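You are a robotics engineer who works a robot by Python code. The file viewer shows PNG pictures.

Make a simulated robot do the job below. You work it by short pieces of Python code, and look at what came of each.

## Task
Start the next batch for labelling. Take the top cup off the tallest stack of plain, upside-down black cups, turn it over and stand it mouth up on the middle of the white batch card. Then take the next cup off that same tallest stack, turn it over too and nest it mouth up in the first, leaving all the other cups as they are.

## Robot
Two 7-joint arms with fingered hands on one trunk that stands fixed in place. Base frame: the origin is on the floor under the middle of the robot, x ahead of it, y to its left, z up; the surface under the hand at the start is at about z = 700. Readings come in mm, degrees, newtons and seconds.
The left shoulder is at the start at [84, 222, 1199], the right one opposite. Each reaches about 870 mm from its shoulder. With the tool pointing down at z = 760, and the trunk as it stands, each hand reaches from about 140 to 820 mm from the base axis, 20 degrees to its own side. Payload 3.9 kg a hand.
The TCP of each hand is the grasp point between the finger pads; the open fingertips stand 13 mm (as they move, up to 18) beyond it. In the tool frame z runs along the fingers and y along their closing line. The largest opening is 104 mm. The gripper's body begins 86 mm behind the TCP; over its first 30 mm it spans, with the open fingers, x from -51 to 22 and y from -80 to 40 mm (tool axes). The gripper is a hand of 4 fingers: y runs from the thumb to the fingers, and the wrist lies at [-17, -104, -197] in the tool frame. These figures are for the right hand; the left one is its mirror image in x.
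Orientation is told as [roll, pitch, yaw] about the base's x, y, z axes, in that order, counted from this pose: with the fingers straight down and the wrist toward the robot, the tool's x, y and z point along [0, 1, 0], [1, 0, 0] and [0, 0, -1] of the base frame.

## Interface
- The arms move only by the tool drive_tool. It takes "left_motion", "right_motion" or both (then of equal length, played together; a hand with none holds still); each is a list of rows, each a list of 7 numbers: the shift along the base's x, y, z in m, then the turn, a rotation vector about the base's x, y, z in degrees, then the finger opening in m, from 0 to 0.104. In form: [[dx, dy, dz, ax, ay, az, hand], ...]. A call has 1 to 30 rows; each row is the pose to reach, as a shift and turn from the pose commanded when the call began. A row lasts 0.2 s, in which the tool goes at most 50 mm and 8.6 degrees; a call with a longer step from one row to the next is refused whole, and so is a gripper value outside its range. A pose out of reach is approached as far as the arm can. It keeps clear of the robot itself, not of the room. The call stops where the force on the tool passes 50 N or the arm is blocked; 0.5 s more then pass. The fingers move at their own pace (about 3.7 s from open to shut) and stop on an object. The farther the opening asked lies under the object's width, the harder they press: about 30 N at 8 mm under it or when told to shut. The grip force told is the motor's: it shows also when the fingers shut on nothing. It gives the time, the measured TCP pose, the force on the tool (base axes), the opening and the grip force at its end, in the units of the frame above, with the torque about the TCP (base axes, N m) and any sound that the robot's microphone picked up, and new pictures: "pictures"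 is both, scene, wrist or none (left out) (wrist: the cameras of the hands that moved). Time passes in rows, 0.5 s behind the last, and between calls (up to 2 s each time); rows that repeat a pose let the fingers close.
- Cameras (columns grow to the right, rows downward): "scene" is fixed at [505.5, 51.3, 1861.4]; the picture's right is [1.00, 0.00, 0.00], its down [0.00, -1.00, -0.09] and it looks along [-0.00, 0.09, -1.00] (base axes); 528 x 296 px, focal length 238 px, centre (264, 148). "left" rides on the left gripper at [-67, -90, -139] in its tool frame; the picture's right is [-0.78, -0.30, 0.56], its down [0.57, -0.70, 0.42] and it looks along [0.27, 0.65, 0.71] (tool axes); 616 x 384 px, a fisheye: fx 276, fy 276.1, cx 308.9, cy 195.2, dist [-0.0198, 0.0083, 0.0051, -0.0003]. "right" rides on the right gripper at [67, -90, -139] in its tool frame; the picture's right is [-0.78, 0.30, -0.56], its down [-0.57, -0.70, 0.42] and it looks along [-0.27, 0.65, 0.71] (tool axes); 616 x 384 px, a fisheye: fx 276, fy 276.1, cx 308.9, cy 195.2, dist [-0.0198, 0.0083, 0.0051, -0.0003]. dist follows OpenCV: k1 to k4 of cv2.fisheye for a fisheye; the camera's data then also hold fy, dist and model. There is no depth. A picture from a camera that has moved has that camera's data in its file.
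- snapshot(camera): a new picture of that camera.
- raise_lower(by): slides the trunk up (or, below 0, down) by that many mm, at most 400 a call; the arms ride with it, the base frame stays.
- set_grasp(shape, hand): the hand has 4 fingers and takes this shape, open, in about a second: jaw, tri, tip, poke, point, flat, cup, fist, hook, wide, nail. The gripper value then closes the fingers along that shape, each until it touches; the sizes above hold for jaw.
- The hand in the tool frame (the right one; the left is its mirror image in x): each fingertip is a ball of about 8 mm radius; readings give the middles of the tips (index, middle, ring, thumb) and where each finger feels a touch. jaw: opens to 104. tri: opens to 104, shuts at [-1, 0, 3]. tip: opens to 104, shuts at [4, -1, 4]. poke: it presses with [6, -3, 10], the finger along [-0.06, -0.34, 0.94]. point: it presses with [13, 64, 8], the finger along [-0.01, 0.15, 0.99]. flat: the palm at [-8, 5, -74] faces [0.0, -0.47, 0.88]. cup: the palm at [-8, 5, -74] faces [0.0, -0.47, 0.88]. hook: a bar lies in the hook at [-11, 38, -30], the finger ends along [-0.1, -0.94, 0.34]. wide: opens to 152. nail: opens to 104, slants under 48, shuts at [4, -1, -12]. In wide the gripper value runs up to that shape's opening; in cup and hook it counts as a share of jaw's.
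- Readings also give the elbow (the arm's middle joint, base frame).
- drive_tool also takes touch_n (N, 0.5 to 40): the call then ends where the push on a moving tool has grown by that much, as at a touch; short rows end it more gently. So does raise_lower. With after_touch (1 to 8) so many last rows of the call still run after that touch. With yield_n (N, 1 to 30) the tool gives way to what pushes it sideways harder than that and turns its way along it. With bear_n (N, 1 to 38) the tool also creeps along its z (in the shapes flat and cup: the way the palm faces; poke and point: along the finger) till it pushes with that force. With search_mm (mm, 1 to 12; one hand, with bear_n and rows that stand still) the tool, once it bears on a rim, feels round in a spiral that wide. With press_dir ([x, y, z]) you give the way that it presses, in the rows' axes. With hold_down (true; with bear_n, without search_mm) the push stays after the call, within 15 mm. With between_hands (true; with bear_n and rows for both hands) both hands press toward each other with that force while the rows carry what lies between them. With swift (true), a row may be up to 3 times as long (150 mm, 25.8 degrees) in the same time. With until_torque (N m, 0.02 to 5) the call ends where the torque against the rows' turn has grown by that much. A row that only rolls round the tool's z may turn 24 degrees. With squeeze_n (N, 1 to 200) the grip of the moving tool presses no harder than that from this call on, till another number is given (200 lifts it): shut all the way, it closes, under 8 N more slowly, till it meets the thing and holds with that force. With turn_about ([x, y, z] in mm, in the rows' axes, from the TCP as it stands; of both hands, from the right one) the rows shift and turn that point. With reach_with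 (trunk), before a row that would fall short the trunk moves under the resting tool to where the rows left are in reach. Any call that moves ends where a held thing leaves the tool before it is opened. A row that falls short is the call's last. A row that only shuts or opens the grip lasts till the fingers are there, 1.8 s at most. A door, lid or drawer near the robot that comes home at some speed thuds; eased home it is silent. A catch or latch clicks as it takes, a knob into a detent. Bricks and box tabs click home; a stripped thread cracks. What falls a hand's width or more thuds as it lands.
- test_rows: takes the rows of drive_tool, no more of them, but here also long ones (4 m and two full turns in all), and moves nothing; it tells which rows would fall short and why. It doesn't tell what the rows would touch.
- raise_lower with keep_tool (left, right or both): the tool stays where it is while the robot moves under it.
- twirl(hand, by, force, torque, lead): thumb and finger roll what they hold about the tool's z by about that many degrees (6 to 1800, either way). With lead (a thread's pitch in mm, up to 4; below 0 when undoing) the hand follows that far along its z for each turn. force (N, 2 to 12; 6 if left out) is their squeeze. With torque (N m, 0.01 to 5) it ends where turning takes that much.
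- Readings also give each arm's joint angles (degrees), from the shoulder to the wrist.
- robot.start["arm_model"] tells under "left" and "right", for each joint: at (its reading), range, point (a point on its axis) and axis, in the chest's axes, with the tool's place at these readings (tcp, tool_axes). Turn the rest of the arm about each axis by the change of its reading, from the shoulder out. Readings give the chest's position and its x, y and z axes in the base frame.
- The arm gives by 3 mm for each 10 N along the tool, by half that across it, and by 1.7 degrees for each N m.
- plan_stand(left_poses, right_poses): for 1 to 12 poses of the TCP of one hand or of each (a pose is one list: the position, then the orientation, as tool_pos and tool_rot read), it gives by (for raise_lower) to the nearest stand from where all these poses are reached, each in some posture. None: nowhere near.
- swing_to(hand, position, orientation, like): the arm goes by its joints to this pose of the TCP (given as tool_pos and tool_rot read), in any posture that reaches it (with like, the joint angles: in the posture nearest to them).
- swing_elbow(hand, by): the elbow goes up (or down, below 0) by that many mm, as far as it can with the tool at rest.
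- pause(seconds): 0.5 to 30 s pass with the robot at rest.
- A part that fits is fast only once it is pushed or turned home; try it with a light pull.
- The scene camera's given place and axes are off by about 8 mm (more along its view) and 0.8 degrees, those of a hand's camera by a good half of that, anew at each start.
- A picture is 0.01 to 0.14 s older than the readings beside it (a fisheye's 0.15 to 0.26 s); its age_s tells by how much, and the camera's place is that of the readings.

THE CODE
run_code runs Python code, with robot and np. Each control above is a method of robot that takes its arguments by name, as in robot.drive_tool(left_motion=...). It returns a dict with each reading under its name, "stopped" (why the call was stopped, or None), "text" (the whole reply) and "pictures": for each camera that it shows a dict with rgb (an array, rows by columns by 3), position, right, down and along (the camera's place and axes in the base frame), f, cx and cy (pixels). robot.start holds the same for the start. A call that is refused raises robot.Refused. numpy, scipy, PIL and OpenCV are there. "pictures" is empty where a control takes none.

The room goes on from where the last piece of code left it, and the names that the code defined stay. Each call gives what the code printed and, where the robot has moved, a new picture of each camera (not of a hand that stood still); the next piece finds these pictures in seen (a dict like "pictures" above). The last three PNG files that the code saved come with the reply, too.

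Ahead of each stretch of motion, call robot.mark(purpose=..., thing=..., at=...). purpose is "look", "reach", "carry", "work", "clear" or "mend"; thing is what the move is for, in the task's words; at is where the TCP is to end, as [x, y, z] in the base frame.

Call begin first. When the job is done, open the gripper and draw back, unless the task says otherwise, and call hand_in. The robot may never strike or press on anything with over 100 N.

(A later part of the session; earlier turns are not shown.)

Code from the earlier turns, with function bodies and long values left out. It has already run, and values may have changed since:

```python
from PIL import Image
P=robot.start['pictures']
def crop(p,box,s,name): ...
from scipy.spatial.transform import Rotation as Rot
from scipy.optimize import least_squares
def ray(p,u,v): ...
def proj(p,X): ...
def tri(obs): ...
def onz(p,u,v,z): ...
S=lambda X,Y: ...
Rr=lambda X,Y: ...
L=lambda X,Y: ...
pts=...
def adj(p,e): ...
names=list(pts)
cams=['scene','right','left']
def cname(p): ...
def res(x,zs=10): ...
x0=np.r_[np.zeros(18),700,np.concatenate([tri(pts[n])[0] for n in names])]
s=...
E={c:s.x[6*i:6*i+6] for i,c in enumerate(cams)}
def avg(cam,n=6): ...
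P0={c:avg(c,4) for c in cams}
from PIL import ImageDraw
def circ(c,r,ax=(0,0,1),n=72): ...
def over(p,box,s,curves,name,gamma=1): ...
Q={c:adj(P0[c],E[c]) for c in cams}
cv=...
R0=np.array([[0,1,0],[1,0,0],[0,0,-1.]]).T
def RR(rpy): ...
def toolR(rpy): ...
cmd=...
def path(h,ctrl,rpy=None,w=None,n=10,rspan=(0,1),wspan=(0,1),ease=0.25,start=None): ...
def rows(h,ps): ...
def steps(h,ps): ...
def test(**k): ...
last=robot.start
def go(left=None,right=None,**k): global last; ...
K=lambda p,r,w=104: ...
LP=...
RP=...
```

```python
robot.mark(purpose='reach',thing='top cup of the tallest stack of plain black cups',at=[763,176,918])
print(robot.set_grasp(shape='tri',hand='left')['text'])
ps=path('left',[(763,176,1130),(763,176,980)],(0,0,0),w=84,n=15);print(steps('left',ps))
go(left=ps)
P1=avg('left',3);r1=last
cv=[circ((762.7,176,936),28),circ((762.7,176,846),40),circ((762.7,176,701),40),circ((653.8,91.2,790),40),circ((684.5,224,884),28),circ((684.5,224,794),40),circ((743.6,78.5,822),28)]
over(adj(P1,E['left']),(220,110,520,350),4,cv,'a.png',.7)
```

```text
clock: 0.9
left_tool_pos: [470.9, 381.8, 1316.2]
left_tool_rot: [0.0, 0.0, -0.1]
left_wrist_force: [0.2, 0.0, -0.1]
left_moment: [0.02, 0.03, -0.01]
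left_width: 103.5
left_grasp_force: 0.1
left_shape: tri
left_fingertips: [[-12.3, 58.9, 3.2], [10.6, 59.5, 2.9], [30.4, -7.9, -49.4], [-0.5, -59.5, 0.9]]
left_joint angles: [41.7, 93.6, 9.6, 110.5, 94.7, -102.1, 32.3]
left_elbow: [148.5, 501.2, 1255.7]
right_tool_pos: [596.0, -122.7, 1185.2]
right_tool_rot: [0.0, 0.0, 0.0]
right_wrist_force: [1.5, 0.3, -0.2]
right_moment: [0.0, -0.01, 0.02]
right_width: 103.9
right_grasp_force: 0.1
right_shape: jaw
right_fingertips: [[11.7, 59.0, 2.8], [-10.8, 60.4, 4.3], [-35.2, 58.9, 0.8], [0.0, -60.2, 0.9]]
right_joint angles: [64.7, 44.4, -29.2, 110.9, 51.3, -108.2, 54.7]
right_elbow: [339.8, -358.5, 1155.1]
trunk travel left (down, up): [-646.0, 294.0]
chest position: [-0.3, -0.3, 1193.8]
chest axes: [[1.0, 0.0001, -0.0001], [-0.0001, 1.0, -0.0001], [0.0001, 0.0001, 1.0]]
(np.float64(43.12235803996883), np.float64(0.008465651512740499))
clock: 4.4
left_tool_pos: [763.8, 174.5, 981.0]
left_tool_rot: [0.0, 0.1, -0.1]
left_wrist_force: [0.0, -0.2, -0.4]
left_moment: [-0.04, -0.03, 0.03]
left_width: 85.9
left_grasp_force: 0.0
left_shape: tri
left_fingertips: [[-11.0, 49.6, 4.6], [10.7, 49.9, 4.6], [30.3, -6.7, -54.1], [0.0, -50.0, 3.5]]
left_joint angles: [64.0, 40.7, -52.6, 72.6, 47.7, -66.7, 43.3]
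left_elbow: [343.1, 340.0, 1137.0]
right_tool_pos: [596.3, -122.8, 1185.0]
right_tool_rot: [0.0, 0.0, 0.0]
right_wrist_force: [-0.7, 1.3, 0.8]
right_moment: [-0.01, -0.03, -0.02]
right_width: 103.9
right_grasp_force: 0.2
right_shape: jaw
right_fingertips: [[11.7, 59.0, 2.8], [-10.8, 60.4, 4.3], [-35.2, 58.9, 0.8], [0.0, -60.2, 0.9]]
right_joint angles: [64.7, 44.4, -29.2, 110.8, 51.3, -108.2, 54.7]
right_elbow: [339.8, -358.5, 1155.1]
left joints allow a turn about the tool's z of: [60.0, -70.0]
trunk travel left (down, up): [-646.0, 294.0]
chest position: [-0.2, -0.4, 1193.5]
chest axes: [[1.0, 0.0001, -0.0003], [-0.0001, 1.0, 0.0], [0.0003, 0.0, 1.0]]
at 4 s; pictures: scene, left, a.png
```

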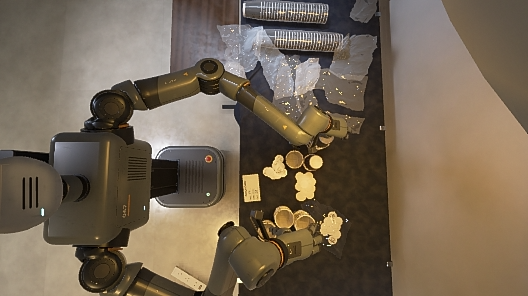

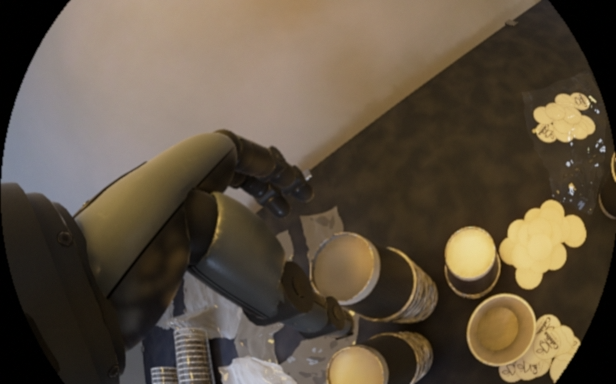

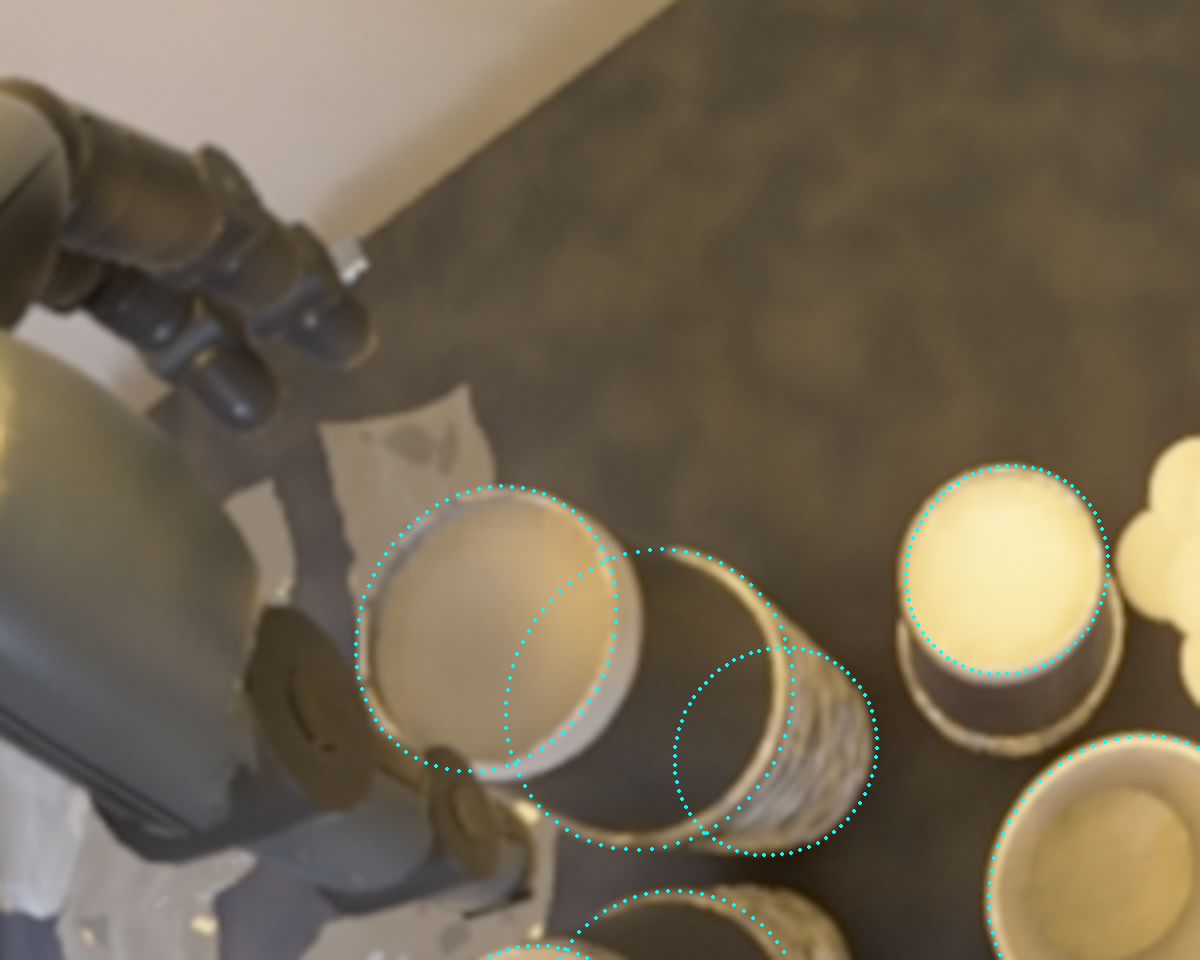

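```python
def brief(r,hs=('left','right')):
    for l in r['text'].split('\n'):
        if l.startswith(('chest axes','trunk travel')): continue
        if any(l.startswith(h+'_') for h in('left','right') if h not in hs): continue
        print(l)
    print('stopped:',r['stopped']);print()
def go(left=None,right=None,show=None,**k):
    global last
    m={h:ps for h,ps in(('left',left),('right',right)) if ps}
    last=robot.drive_tool(**{h+'_motion':rows(h,ps) for h,ps in m.items()},**k)
    for h,ps in m.items():
        cmd[h]=dict(ps[-1])
        if last['stopped']: cmd[h].update(p=np.array(last[h+'_tool_pos'],float),r=RR(last[h+'_tool_rot']))
    brief(last,show or tuple(m));return last
def grip(h,w,n=1): return [dict(cmd[h],w=w) for _ in range(n)]
go(left=path('left',[(761.7,177,921.5)],w=72,n=6))
if not last['stopped']:
    go(left=grip('left',0,1),squeeze_n=4)
p=avg('left',2);crop(p,(200,130,440,370),4,'a.png')
```

```text
clock: 6.1
left_tool_pos: [761.3, 177.2, 921.2]
left_tool_rot: [0.0, 0.0, -0.1]
left_wrist_force: [-0.8, -0.3, 0.3]
left_moment: [-0.01, 0.04, 0.04]
left_width: 71.7
left_grasp_force: 0.0
left_shape: tri
left_fingertips: [[-11.0, 43.4, 4.2], [11.0, 44.3, 4.8], [30.3, -6.7, -54.1], [-0.6, -45.5, 3.2]]
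left_joint angles: [59.6, 38.4, -54.3, 69.9, 43.9, -61.0, 44.3]
left_elbow: [335.1, 335.4, 1106.3]
left joints allow a turn about the tool's z of: [60.0, -60.0]
chest position: [-0.2, -0.4, 1193.5]
stopped: None

clock: 7.6
left_tool_pos: [761.3, 177.4, 921.4]
left_tool_rot: [0.0, 0.0, -0.1]
left_wrist_force: [-0.1, -0.3, 1.0]
left_mean force: [0.33, 0.02, -0.09]
left_moment: [0.0, 0.02, 0.02]
left_width: 53.6
left_grasp_force: 4.0
left_shape: tri
left_fingertips: [[-9.7, 32.9, 4.2], [11.3, 33.3, 4.2], [30.2, -7.3, -59.5], [-0.2, -37.3, 3.0]]
left_touch: [[-7.3, 27.4, 5.3], [9.2, 27.8, 4.7], -, [0.5, -30.0, 3.0]]
left_joint angles: [59.6, 38.4, -54.3, 69.9, 43.9, -61.0, 44.3]
left_elbow: [335.1, 335.4, 1106.3]
left joints allow a turn about the tool's z of: [60.0, -60.0]
chest position: [-0.3, -0.4, 1193.5]
stopped: None
at 8 s; pictures: scene, left, a.png
```

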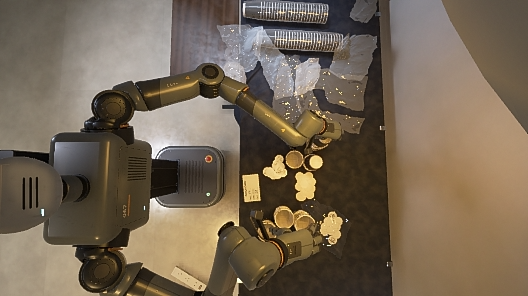

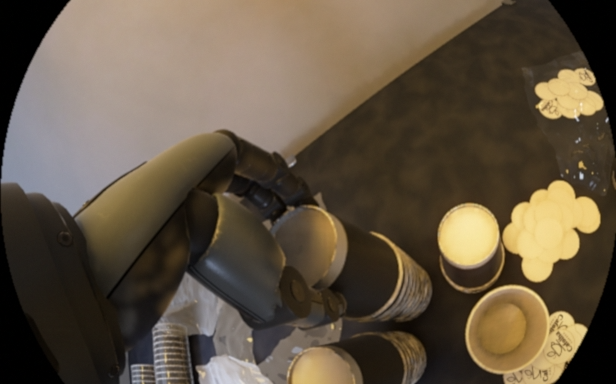

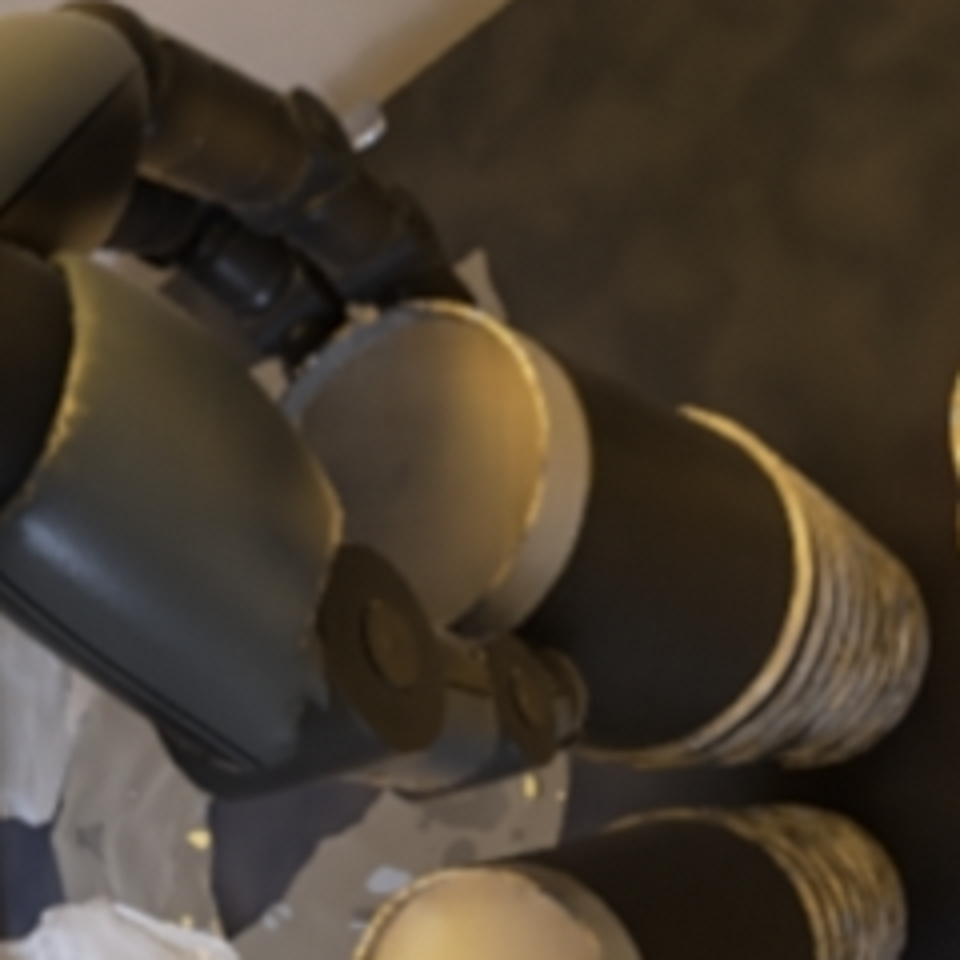

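```python
Pg=p;rg=last
robot.mark(purpose='carry',thing='top cup, lifted off the tallest stack',at=[762,177,1025])
go(left=path('left',[(761.7,177,961)],n=6))
p=avg('left',2);crop(p,(200,130,440,370),4,'a.png')
q=avg('right',2);crop(q,(55,60,195,255),6,'b.png')
```

```text
clock: 9.3
left_tool_pos: [762.0, 176.2, 961.4]
left_tool_rot: [0.0, 0.0, -0.1]
left_wrist_force: [0.6, 0.2, -0.2]
left_moment: [0.0, -0.01, -0.03]
left_width: 50.9
left_grasp_force: 3.9
left_shape: tri
left_fingertips: [[-9.8, 32.2, 5.6], [11.6, 31.8, 4.0], [29.8, -6.7, -61.8], [-0.4, -35.7, 3.0]]
left_touch: [[-6.5, 25.8, 5.2], [8.9, 25.8, 5.7], -, [0.6, -29.3, 4.7]]
left_joint angles: [62.5, 40.6, -53.7, 72.3, 46.8, -64.5, 43.8]
left_elbow: [337.0, 341.6, 1125.2]
left joints allow a turn about the tool's z of: [60.0, -70.0]
chest position: [-0.2, -0.4, 1193.5]
stopped: None
at 9 s; pictures: scene, left, a.png, b.png
```

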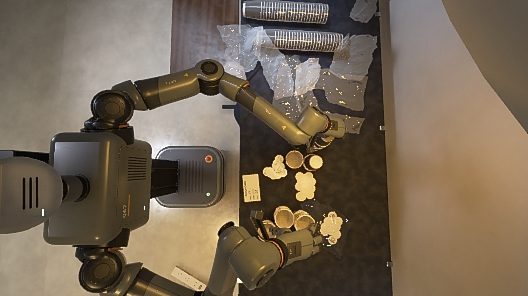

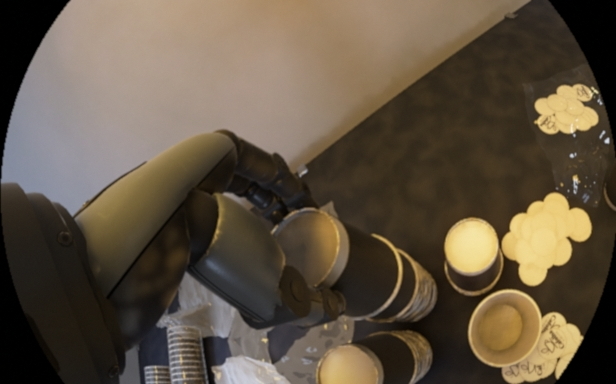

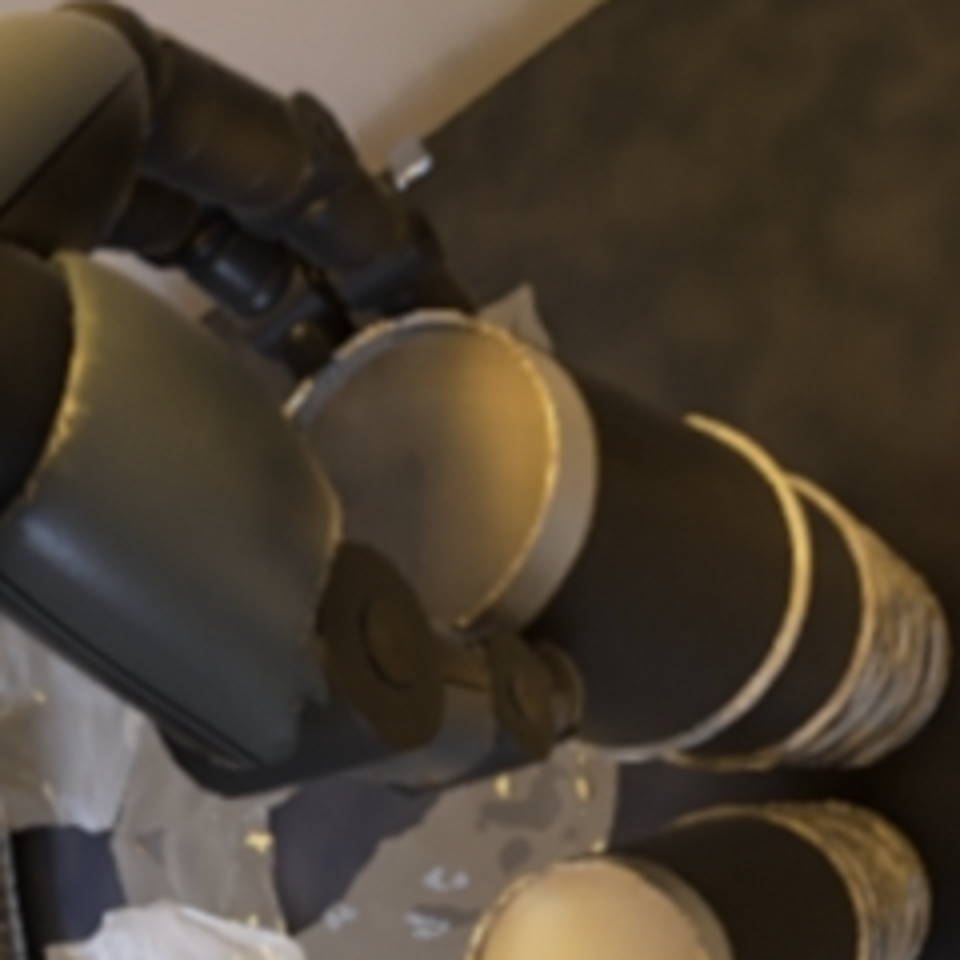

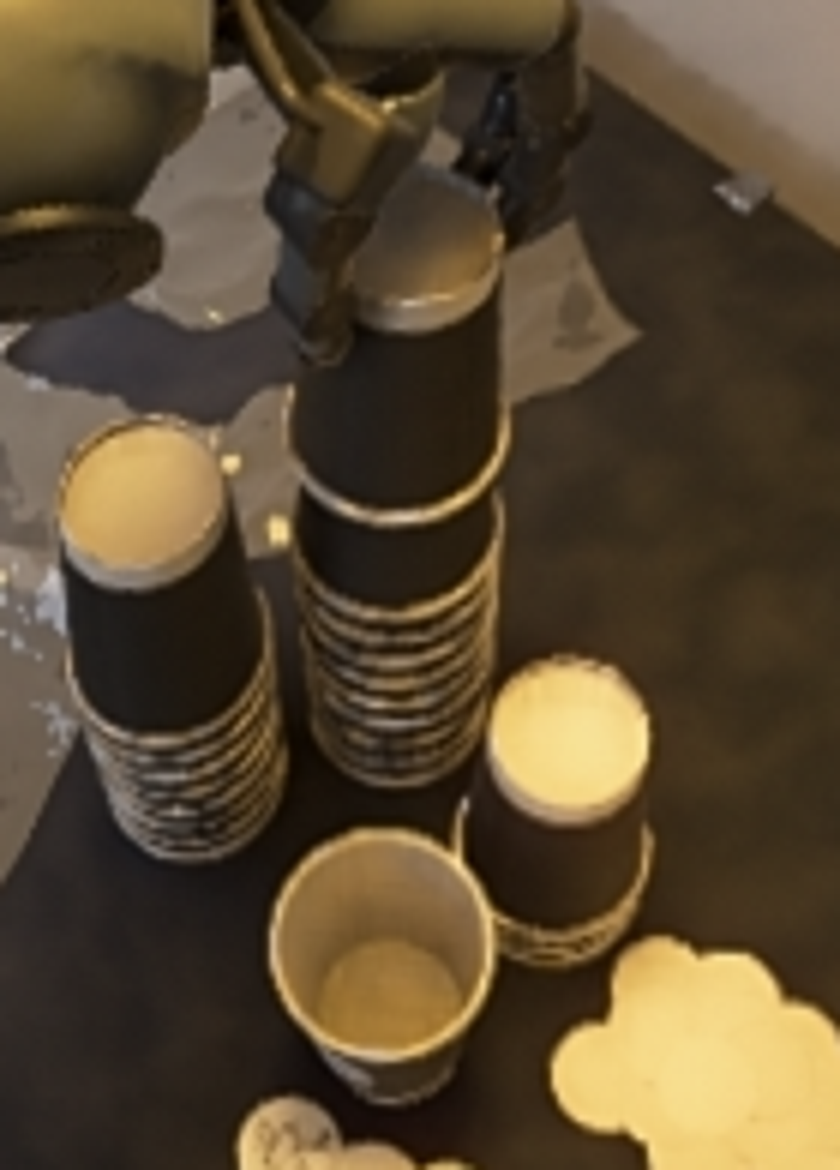

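```python
AM=robot.start['arm_model'];CH=np.array([-.3,-.3,1193.6])
def fk(h,q):
    m=AM[h];R=np.eye(3);t=np.zeros(3);pt=[];ax=[]
    for i in range(7):
        p=np.array(m['point'][i]);a=np.array(m['axis'][i]);pt.append(R@p+t+CH);ax.append(R@a)
        Ri=Rot.from_rotvec(a*np.radians(q[i]-m['at'][i])).as_matrix()
        t=t+R@(p-Ri@p);R=R@Ri
    return R@m['tcp']+t+CH,R@np.array(m['tool_axes']).T,np.array(pt),np.array(ax)
def follow(h,ps,q=None,pr=3):
    q=np.array(q if q is not None else last[h+'_joint angles'],float)
    for k,g in enumerate(ps):
        for _ in range(25):
            p,R,pt,ax=fk(h,q)
            e=np.r_[(g['p']-p)/300,Rot.from_matrix(g['r'].as_matrix()@R0@R.T).as_rotvec()]
            J=np.r_[np.cross(ax,p-pt).T/300,ax.T]
            q+=np.degrees(.3*J.T@np.linalg.solve(J@J.T+1e-4*np.eye(6),e))
        if k%pr==pr-1 or k==len(ps)-1: print(h,k,g['p'].round(),q.round(),'elbow',pt[3].round(),'wrist',pt[5].round())
    return q
print(fk('left',last['left_joint angles'])[0])
H=np.array([600,60,1040.])
l1=[dict(cmd['left'],p=np.array([761.7,177,z])) for z in (972,987,1004,1020)]
l2=path('left',[(761.7,177,1050),(700,130,1050),H],(-90,0,0),n=17,start=l1[-1],ease=.2,rspan=(0.03,1))
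lp=l1+l2
rp=path('right',[(600,-160,1060),(600,-120,1040),(600,-65,1040)],(90,0,0),n=21,rspan=(0,.85))
print(steps('left',lp),steps('right',rp))
ql=follow('left',lp);qr=follow('right',rp)
follow('right',path('right',[(455,-44,1000),(455,-44,790)],(0,0,0),n=18,start=dict(rp[-1],p=np.array([600,-15,1040.]))),qr)
test(left=lp,right=rp)
```

```text
[761.67 177.01 961.49]
(np.float64(17.0), np.float64(6.575760640522829)) (np.float64(11.759395011392577), np.float64(6.402593581064242))
left 2 [ 762.  177. 1004.] [ 66.  42. -52.  74.  49. -69.  43.] elbow [ 344.  343. 1143.] wrist [ 657.  194. 1201.]
left 5 [ 758.  174. 1031.] [ 66.  43. -49.  75.  52. -70.  43.] elbow [ 343.  349. 1150.] wrist [ 654.  203. 1226.]
left 8 [ 727.  151. 1044.] [ 57.  48. -40.  87.  60. -66.  48.] elbow [ 317.  381. 1128.] wrist [ 623.  236. 1222.]
left 11 [ 691.  125. 1046.] [ 45.  50. -30.  97.  67. -56.  54.] elbow [ 279.  406. 1089.] wrist [ 587.  265. 1185.]
left 14 [ 655.   99. 1045.] [ 31.  48. -23. 105.  74. -45.  56.] elbow [ 236.  413. 1043.] wrist [ 551.  277. 1129.]
left 17 [ 619.   73. 1042.] [ 20.  41. -18. 110.  83. -34.  51.] elbow [193. 399. 995.] wrist [ 515.  270. 1061.]
left 20 [ 600.   60. 1040.] [ 14.  36. -16. 111.  91. -30.  44.] elbow [170. 381. 970.] wrist [ 496.  257. 1023.]
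right 2 [ 596. -127. 1172.] [  58.   45.  -24.  113.   53. -103.   56.] elbow [ 323. -372. 1129.] wrist [ 492. -172. 1364.]
right 5 [ 597. -134. 1142.] [ 43.  43. -13. 117.  56. -92.  58.] elbow [ 285. -387. 1070.] wrist [ 493. -236. 1311.]
right 8 [ 598. -137. 1107.] [ 29.  37.  -3. 118.  60. -79.  55.] elbow [ 237. -379. 1009.] wrist [ 494. -289. 1232.]
right 11 [ 599. -132. 1072.] [ 18.  27.   2. 116.  67. -67.  49.] elbow [ 194. -350.  961.] wrist [ 495. -317. 1141.]
right 14 [ 600. -108. 1047.] [ 13.  17.   3. 112.  75. -58.  42.] elbow [ 166. -307.  931.] wrist [ 495. -305. 1057.]
right 17 [ 600.  -79. 1040.] [ 11.  12.   1. 110.  78. -54.  39.] elbow [ 158. -280.  922.] wrist [ 496. -275. 1024.]
right 20 [ 600.  -65. 1040.] [ 11.  11.  -0. 111.  76. -53.  40.] elbow [ 158. -274.  921.] wrist [ 496. -262. 1023.]
right 2 [ 573.  -20. 1031.] [  8.  10.  -9. 118.  60. -52.  47.] elbow [ 144. -267.  915.] wrist [ 468. -217. 1042.]
right 5 [522. -31. 997.] [  2.  16. -14. 129.  45. -60.  52.] elbow [ 112. -294.  915.] wrist [ 418. -214. 1068.]
right 8 [484. -38. 943.] [ -1.  20. -23. 134.  27. -67.  53.] elbow [  90. -313.  918.] wrist [ 379. -189. 1071.]
right 11 [463. -42. 880.] [ -1.  23. -35. 131.   8. -72.  54.] elbow [  88. -320.  920.] wrist [ 359. -143. 1050.]
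right 14 [456. -44. 819.] [  2.  22. -46. 121.  -7. -78.  55.] elbow [ 103. -313.  919.] wrist [ 351.  -88. 1011.]
right 17 [455. -44. 790.] [  5.  21. -50. 115. -13. -80.  56.] elbow [ 114. -305.  918.] wrist [351. -61. 987.]
every row is in reach
left fingertips at the last pose, as now bent (base frame): [[632.0, 55.0, 1051.0], [632.0, 56.0, 1030.0], [594.0, 121.0, 1011.0], [564.0, 57.0, 1041.0]]
right fingertips at the last pose, as now bent (base frame): [[660.0, -62.0, 1052.0], [661.0, -61.0, 1029.0], [660.0, -65.0, 1005.0], [541.0, -64.0, 1040.0]]
at 9 s; pictures: scene
```

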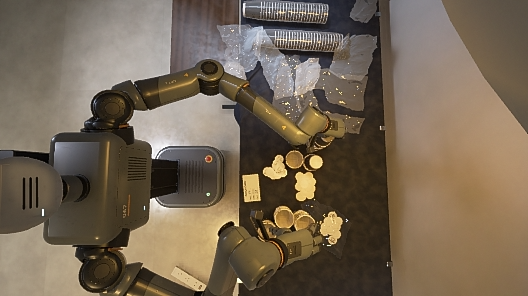

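```python
robot.mark(purpose='carry',thing='first cup, turned over by passing it to the right hand',at=[600,60,1040])
r=robot.set_grasp(shape='tri',hand='right')
rp=path('right',[(600,-150,1060),(600,-120,1040),(599,-55,1039)],(90,0,0),n=21,rspan=(0,.85))
go(left=lp,right=rp)
def tool(h,r=None):
    r=r or last;return np.array(r[h+'_tool_pos'],float),toolR(r[h+'_tool_rot'])
def views():
    return {c:avg(c,3) for c in cams}
V=views();rh=last
t,R=tool('left')
cv=[circ(t+R@[.7,-1,-14],28,R[:,2]),circ(t+R@[.7,-1,76],39.5,R[:,2])]
over(adj(V['left'],E['left']),(230,150,470,360),4,cv,'a.png',.7)
over(adj(V['right'],E['right']),(150,150,390,360),4,cv,'b.png',.7)
over(adj(V['scene'],E['scene']),(250,130,340,230),9,cv,'c.png',.7)
```

```text
clock: 14.7
left_tool_pos: [600.0, 60.9, 1041.4]
left_tool_rot: [-89.8, -0.1, 0.1]
left_wrist_force: [-0.4, -0.5, -0.4]
left_moment: [-0.02, -0.01, -0.01]
left_width: 49.8
left_grasp_force: 3.9
left_shape: tri
left_fingertips: [[-9.7, 31.6, 3.6], [11.6, 31.8, 4.0], [29.8, -6.7, -61.8], [0.3, -34.8, 2.8]]
left_touch: [[-7.8, 26.0, 5.1], [8.6, 26.0, 4.1], -, [-0.3, -29.2, 2.2]]
left_joint angles: [14.0, 35.6, -15.4, 111.4, 90.4, -30.1, 44.6]
left_elbow: [171.4, 377.9, 968.2]
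right_tool_pos: [600.4, -55.8, 1038.9]
right_tool_rot: [89.8, 0.1, 0.2]
right_wrist_force: [0.0, -0.2, -0.2]
right_moment: [0.0, 0.02, 0.03]
right_width: 103.6
right_grasp_force: 0.2
right_shape: tri
right_fingertips: [[11.7, 59.0, 2.8], [-10.8, 60.4, 4.3], [-29.4, -6.4, -54.1], [0.0, -60.2, 0.9]]
right_joint angles: [11.3, 15.9, -4.4, 110.7, 77.7, -47.2, 41.8]
right_elbow: [160.2, -296.3, 925.4]
left joints allow a turn about the tool's z of: [120.0, -170.0]
right joints allow a turn about the tool's z of: [170.0, -120.0]
chest position: [-0.6, -0.3, 1193.8]
stopped: None
at 15 s; pictures: scene, right, left, a.png, b.png, c.png
```

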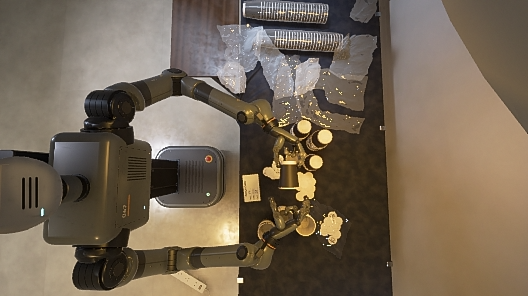

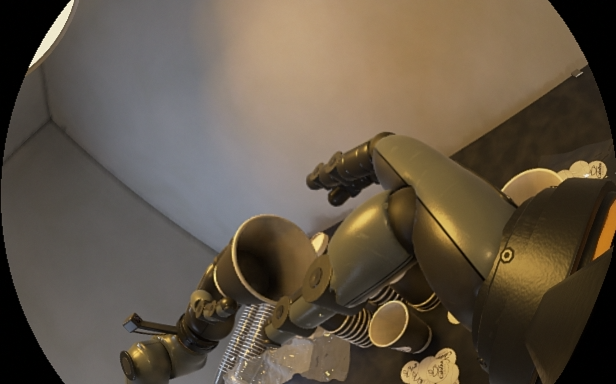

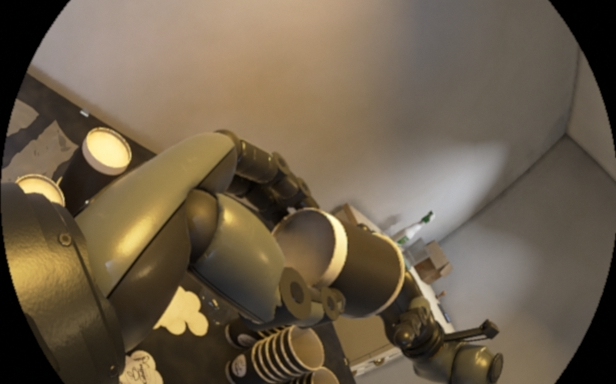

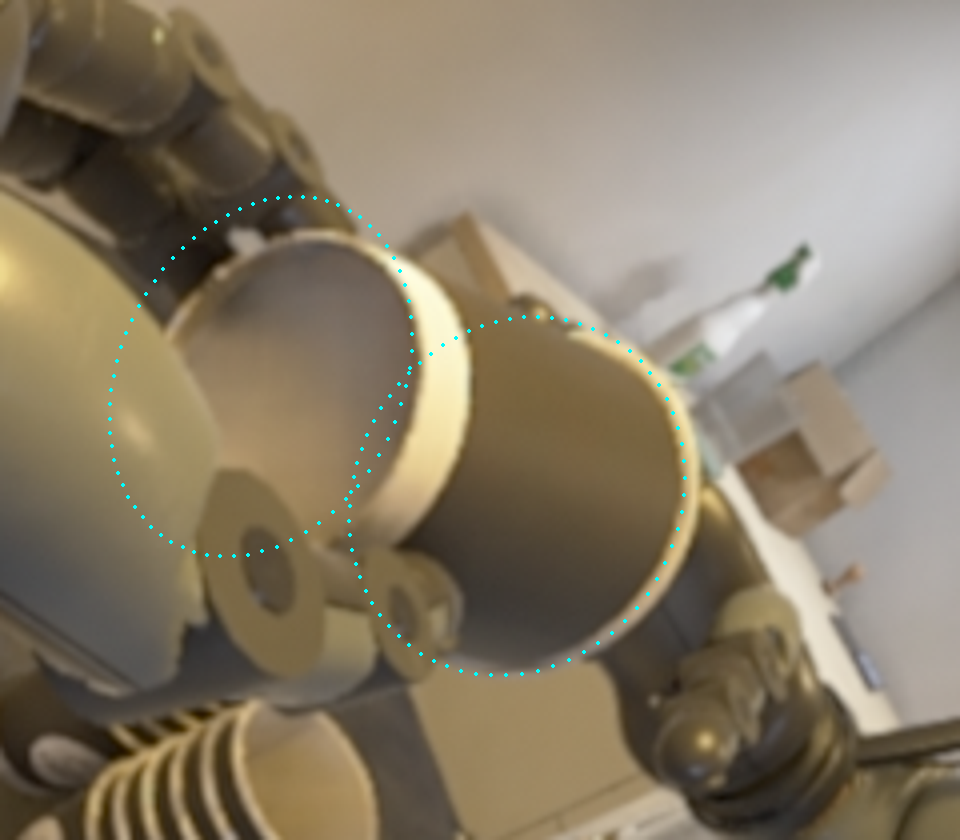

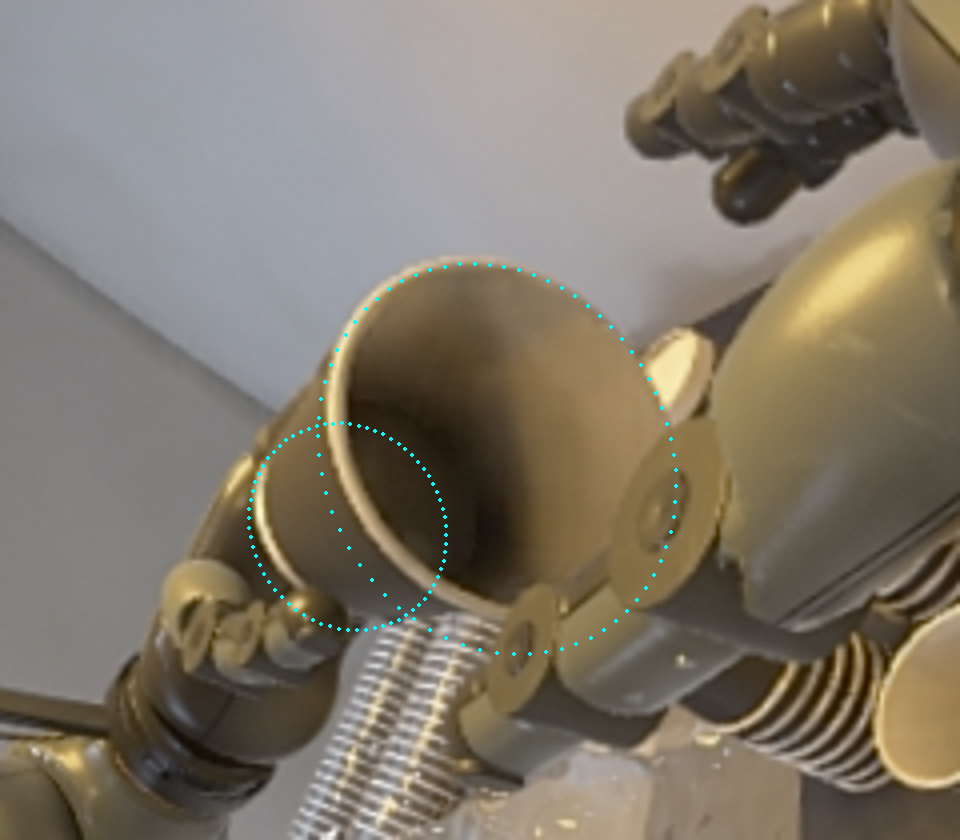

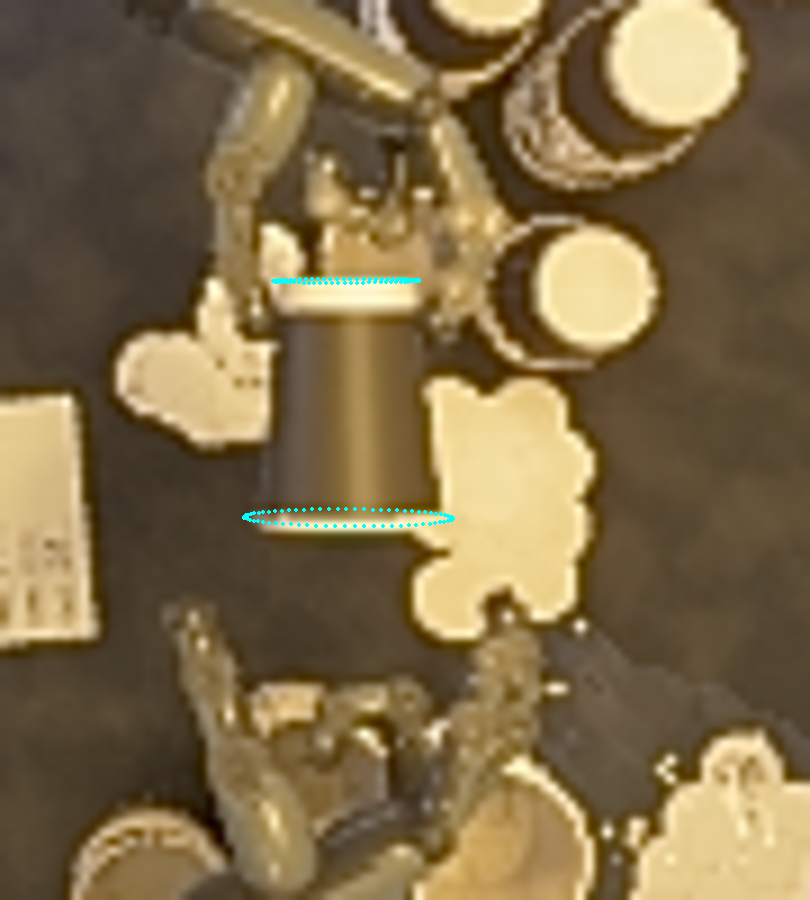

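```python
from scipy.spatial import cKDTree
def px(pp,box,s): return np.array(pp,float)/s+np.array(box[:2])-.5
def ell(c,R,a,b,n=720):
    t=np.linspace(0,2*np.pi,n);return c+np.outer(a*np.cos(t),R[:,0])+np.outer(b*np.sin(t),R[:,1])
def cd(p,C,uv):
    U=proj(p,C);i=cKDTree(U[:-1]).query(uv)[1];T=U[i+1]-U[i];T/=np.linalg.norm(T,axis=1)[:,None];D=uv-U[i]
    return D[:,0]*T[:,1]-D[:,1]*T[:,0]
rimR=px([(337,400),(347,345),(380,295),(430,266),(480,261),(540,277),(600,317),(638,365),(346,470),(370,525),(410,570),(460,598),(500,610)],(150,150),4)
rimL=px([(575,335),(620,352),(660,385),(685,440),(690,500),(670,570),(630,625),(580,655),(520,668)],(230,150),4)
baseL=px([(170,332),(215,275),(280,238),(330,233),(380,255),(410,300),(420,360),(408,425),(380,480),(345,520)],(230,150),4)
cl,cr=adj(V['left'],E['left']),adj(V['right'],E['right'])
t,R=tool('left')
def model(x):
    Rc=R@Rot.from_rotvec(np.radians([x[3],x[4],0])).as_matrix();b=t+R@x[:3]
    return ell(b,Rc,27.5*x[5],27.5*x[6]),ell(b+Rc[:,2]*x[9],Rc,39*x[7],39*x[8])
def f(x):
    B,M=model(x)
    return np.r_[cd(cl,B,baseL)/.4,cd(cl,M,rimL)/.4,cd(cr,M,rimR)/.4,(x[9]-90)/1,(x[0]-.5)/1.5,(x[1]+1)/1.5]
s=least_squares(f,[0,0,-14,0,0,1,1,1,1,90]);print(s.x,s.cost)
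B,M=model(s.x);print(B.mean(0),M.mean(0))
over(cl,(230,150,470,360),4,[B[::10],M[::10]],'a.png',.7);over(cr,(150,150,390,360),4,[B[::10],M[::10]],'b.png',.7)
```

```text
[  0.    -4.28 -10.69  -1.67  -1.2    0.94   0.89   0.94   0.9   95.28] 133.08295193610493
[ 595.7    71.58 1041.39] [ 598.64  -23.64 1043.05]
at 15 s; pictures: a.png, b.png
```

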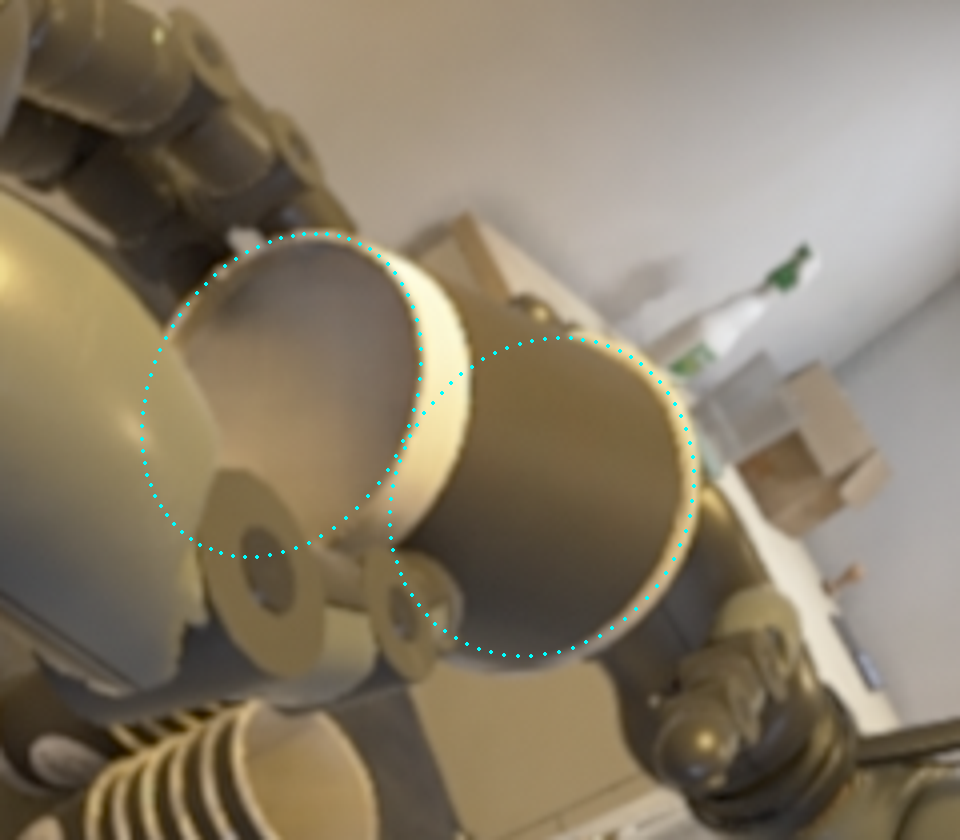

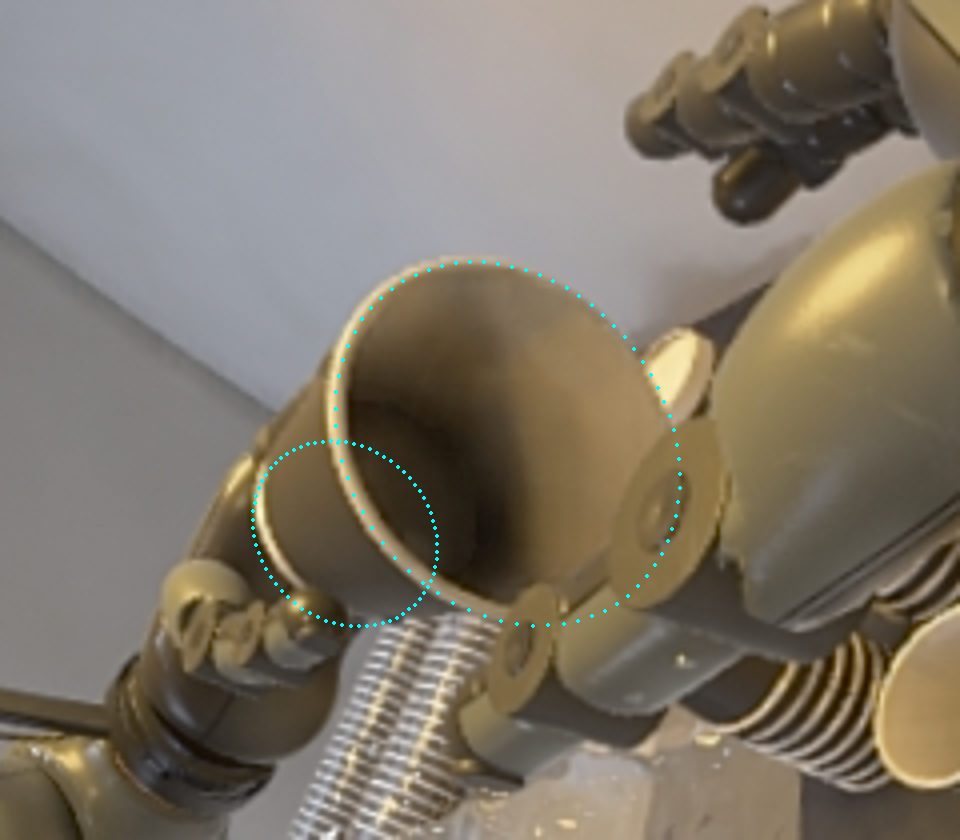

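```python
def sph(p,c,r=8):
    return circ(c,r,np.array(c)-p['position'],24)
def tipsW(r,h):
    t,R=tool(h,r);return [t+R@np.array(x) for x in r[h+'_fingertips']]
cv=[circ((762.7,176,935),27.5),circ((762.7,176,846),39),circ((653.8,91.2,790),39),circ((684.5,224,884),27.5),circ((743.6,78.5,822),27.5)]
a=adj(Pg,E['left']);over(a,(250,170,560,384),4,cv+[sph(a,c) for c in tipsW(rg,'left')],'a.png',.7)
over(cr,(170,150,450,384),4,cv[2:]+[sph(cr,c) for c in tipsW(rh,'left')+tipsW(rh,'right')],'b.png',.7)
over(cl,(0,100,360,384),3,[circ((762.7,176,919),27.5),circ((684.5,224,884),27.5),circ((678.5,-175.4,900),39),circ((599.8,-157,868),39)]+[sph(cl,c) for c in tipsW(rh,'left')+tipsW(rh,'right')],'c.png',.7)
```

```text
at 15 s; pictures: a.png, b.png, c.png
```

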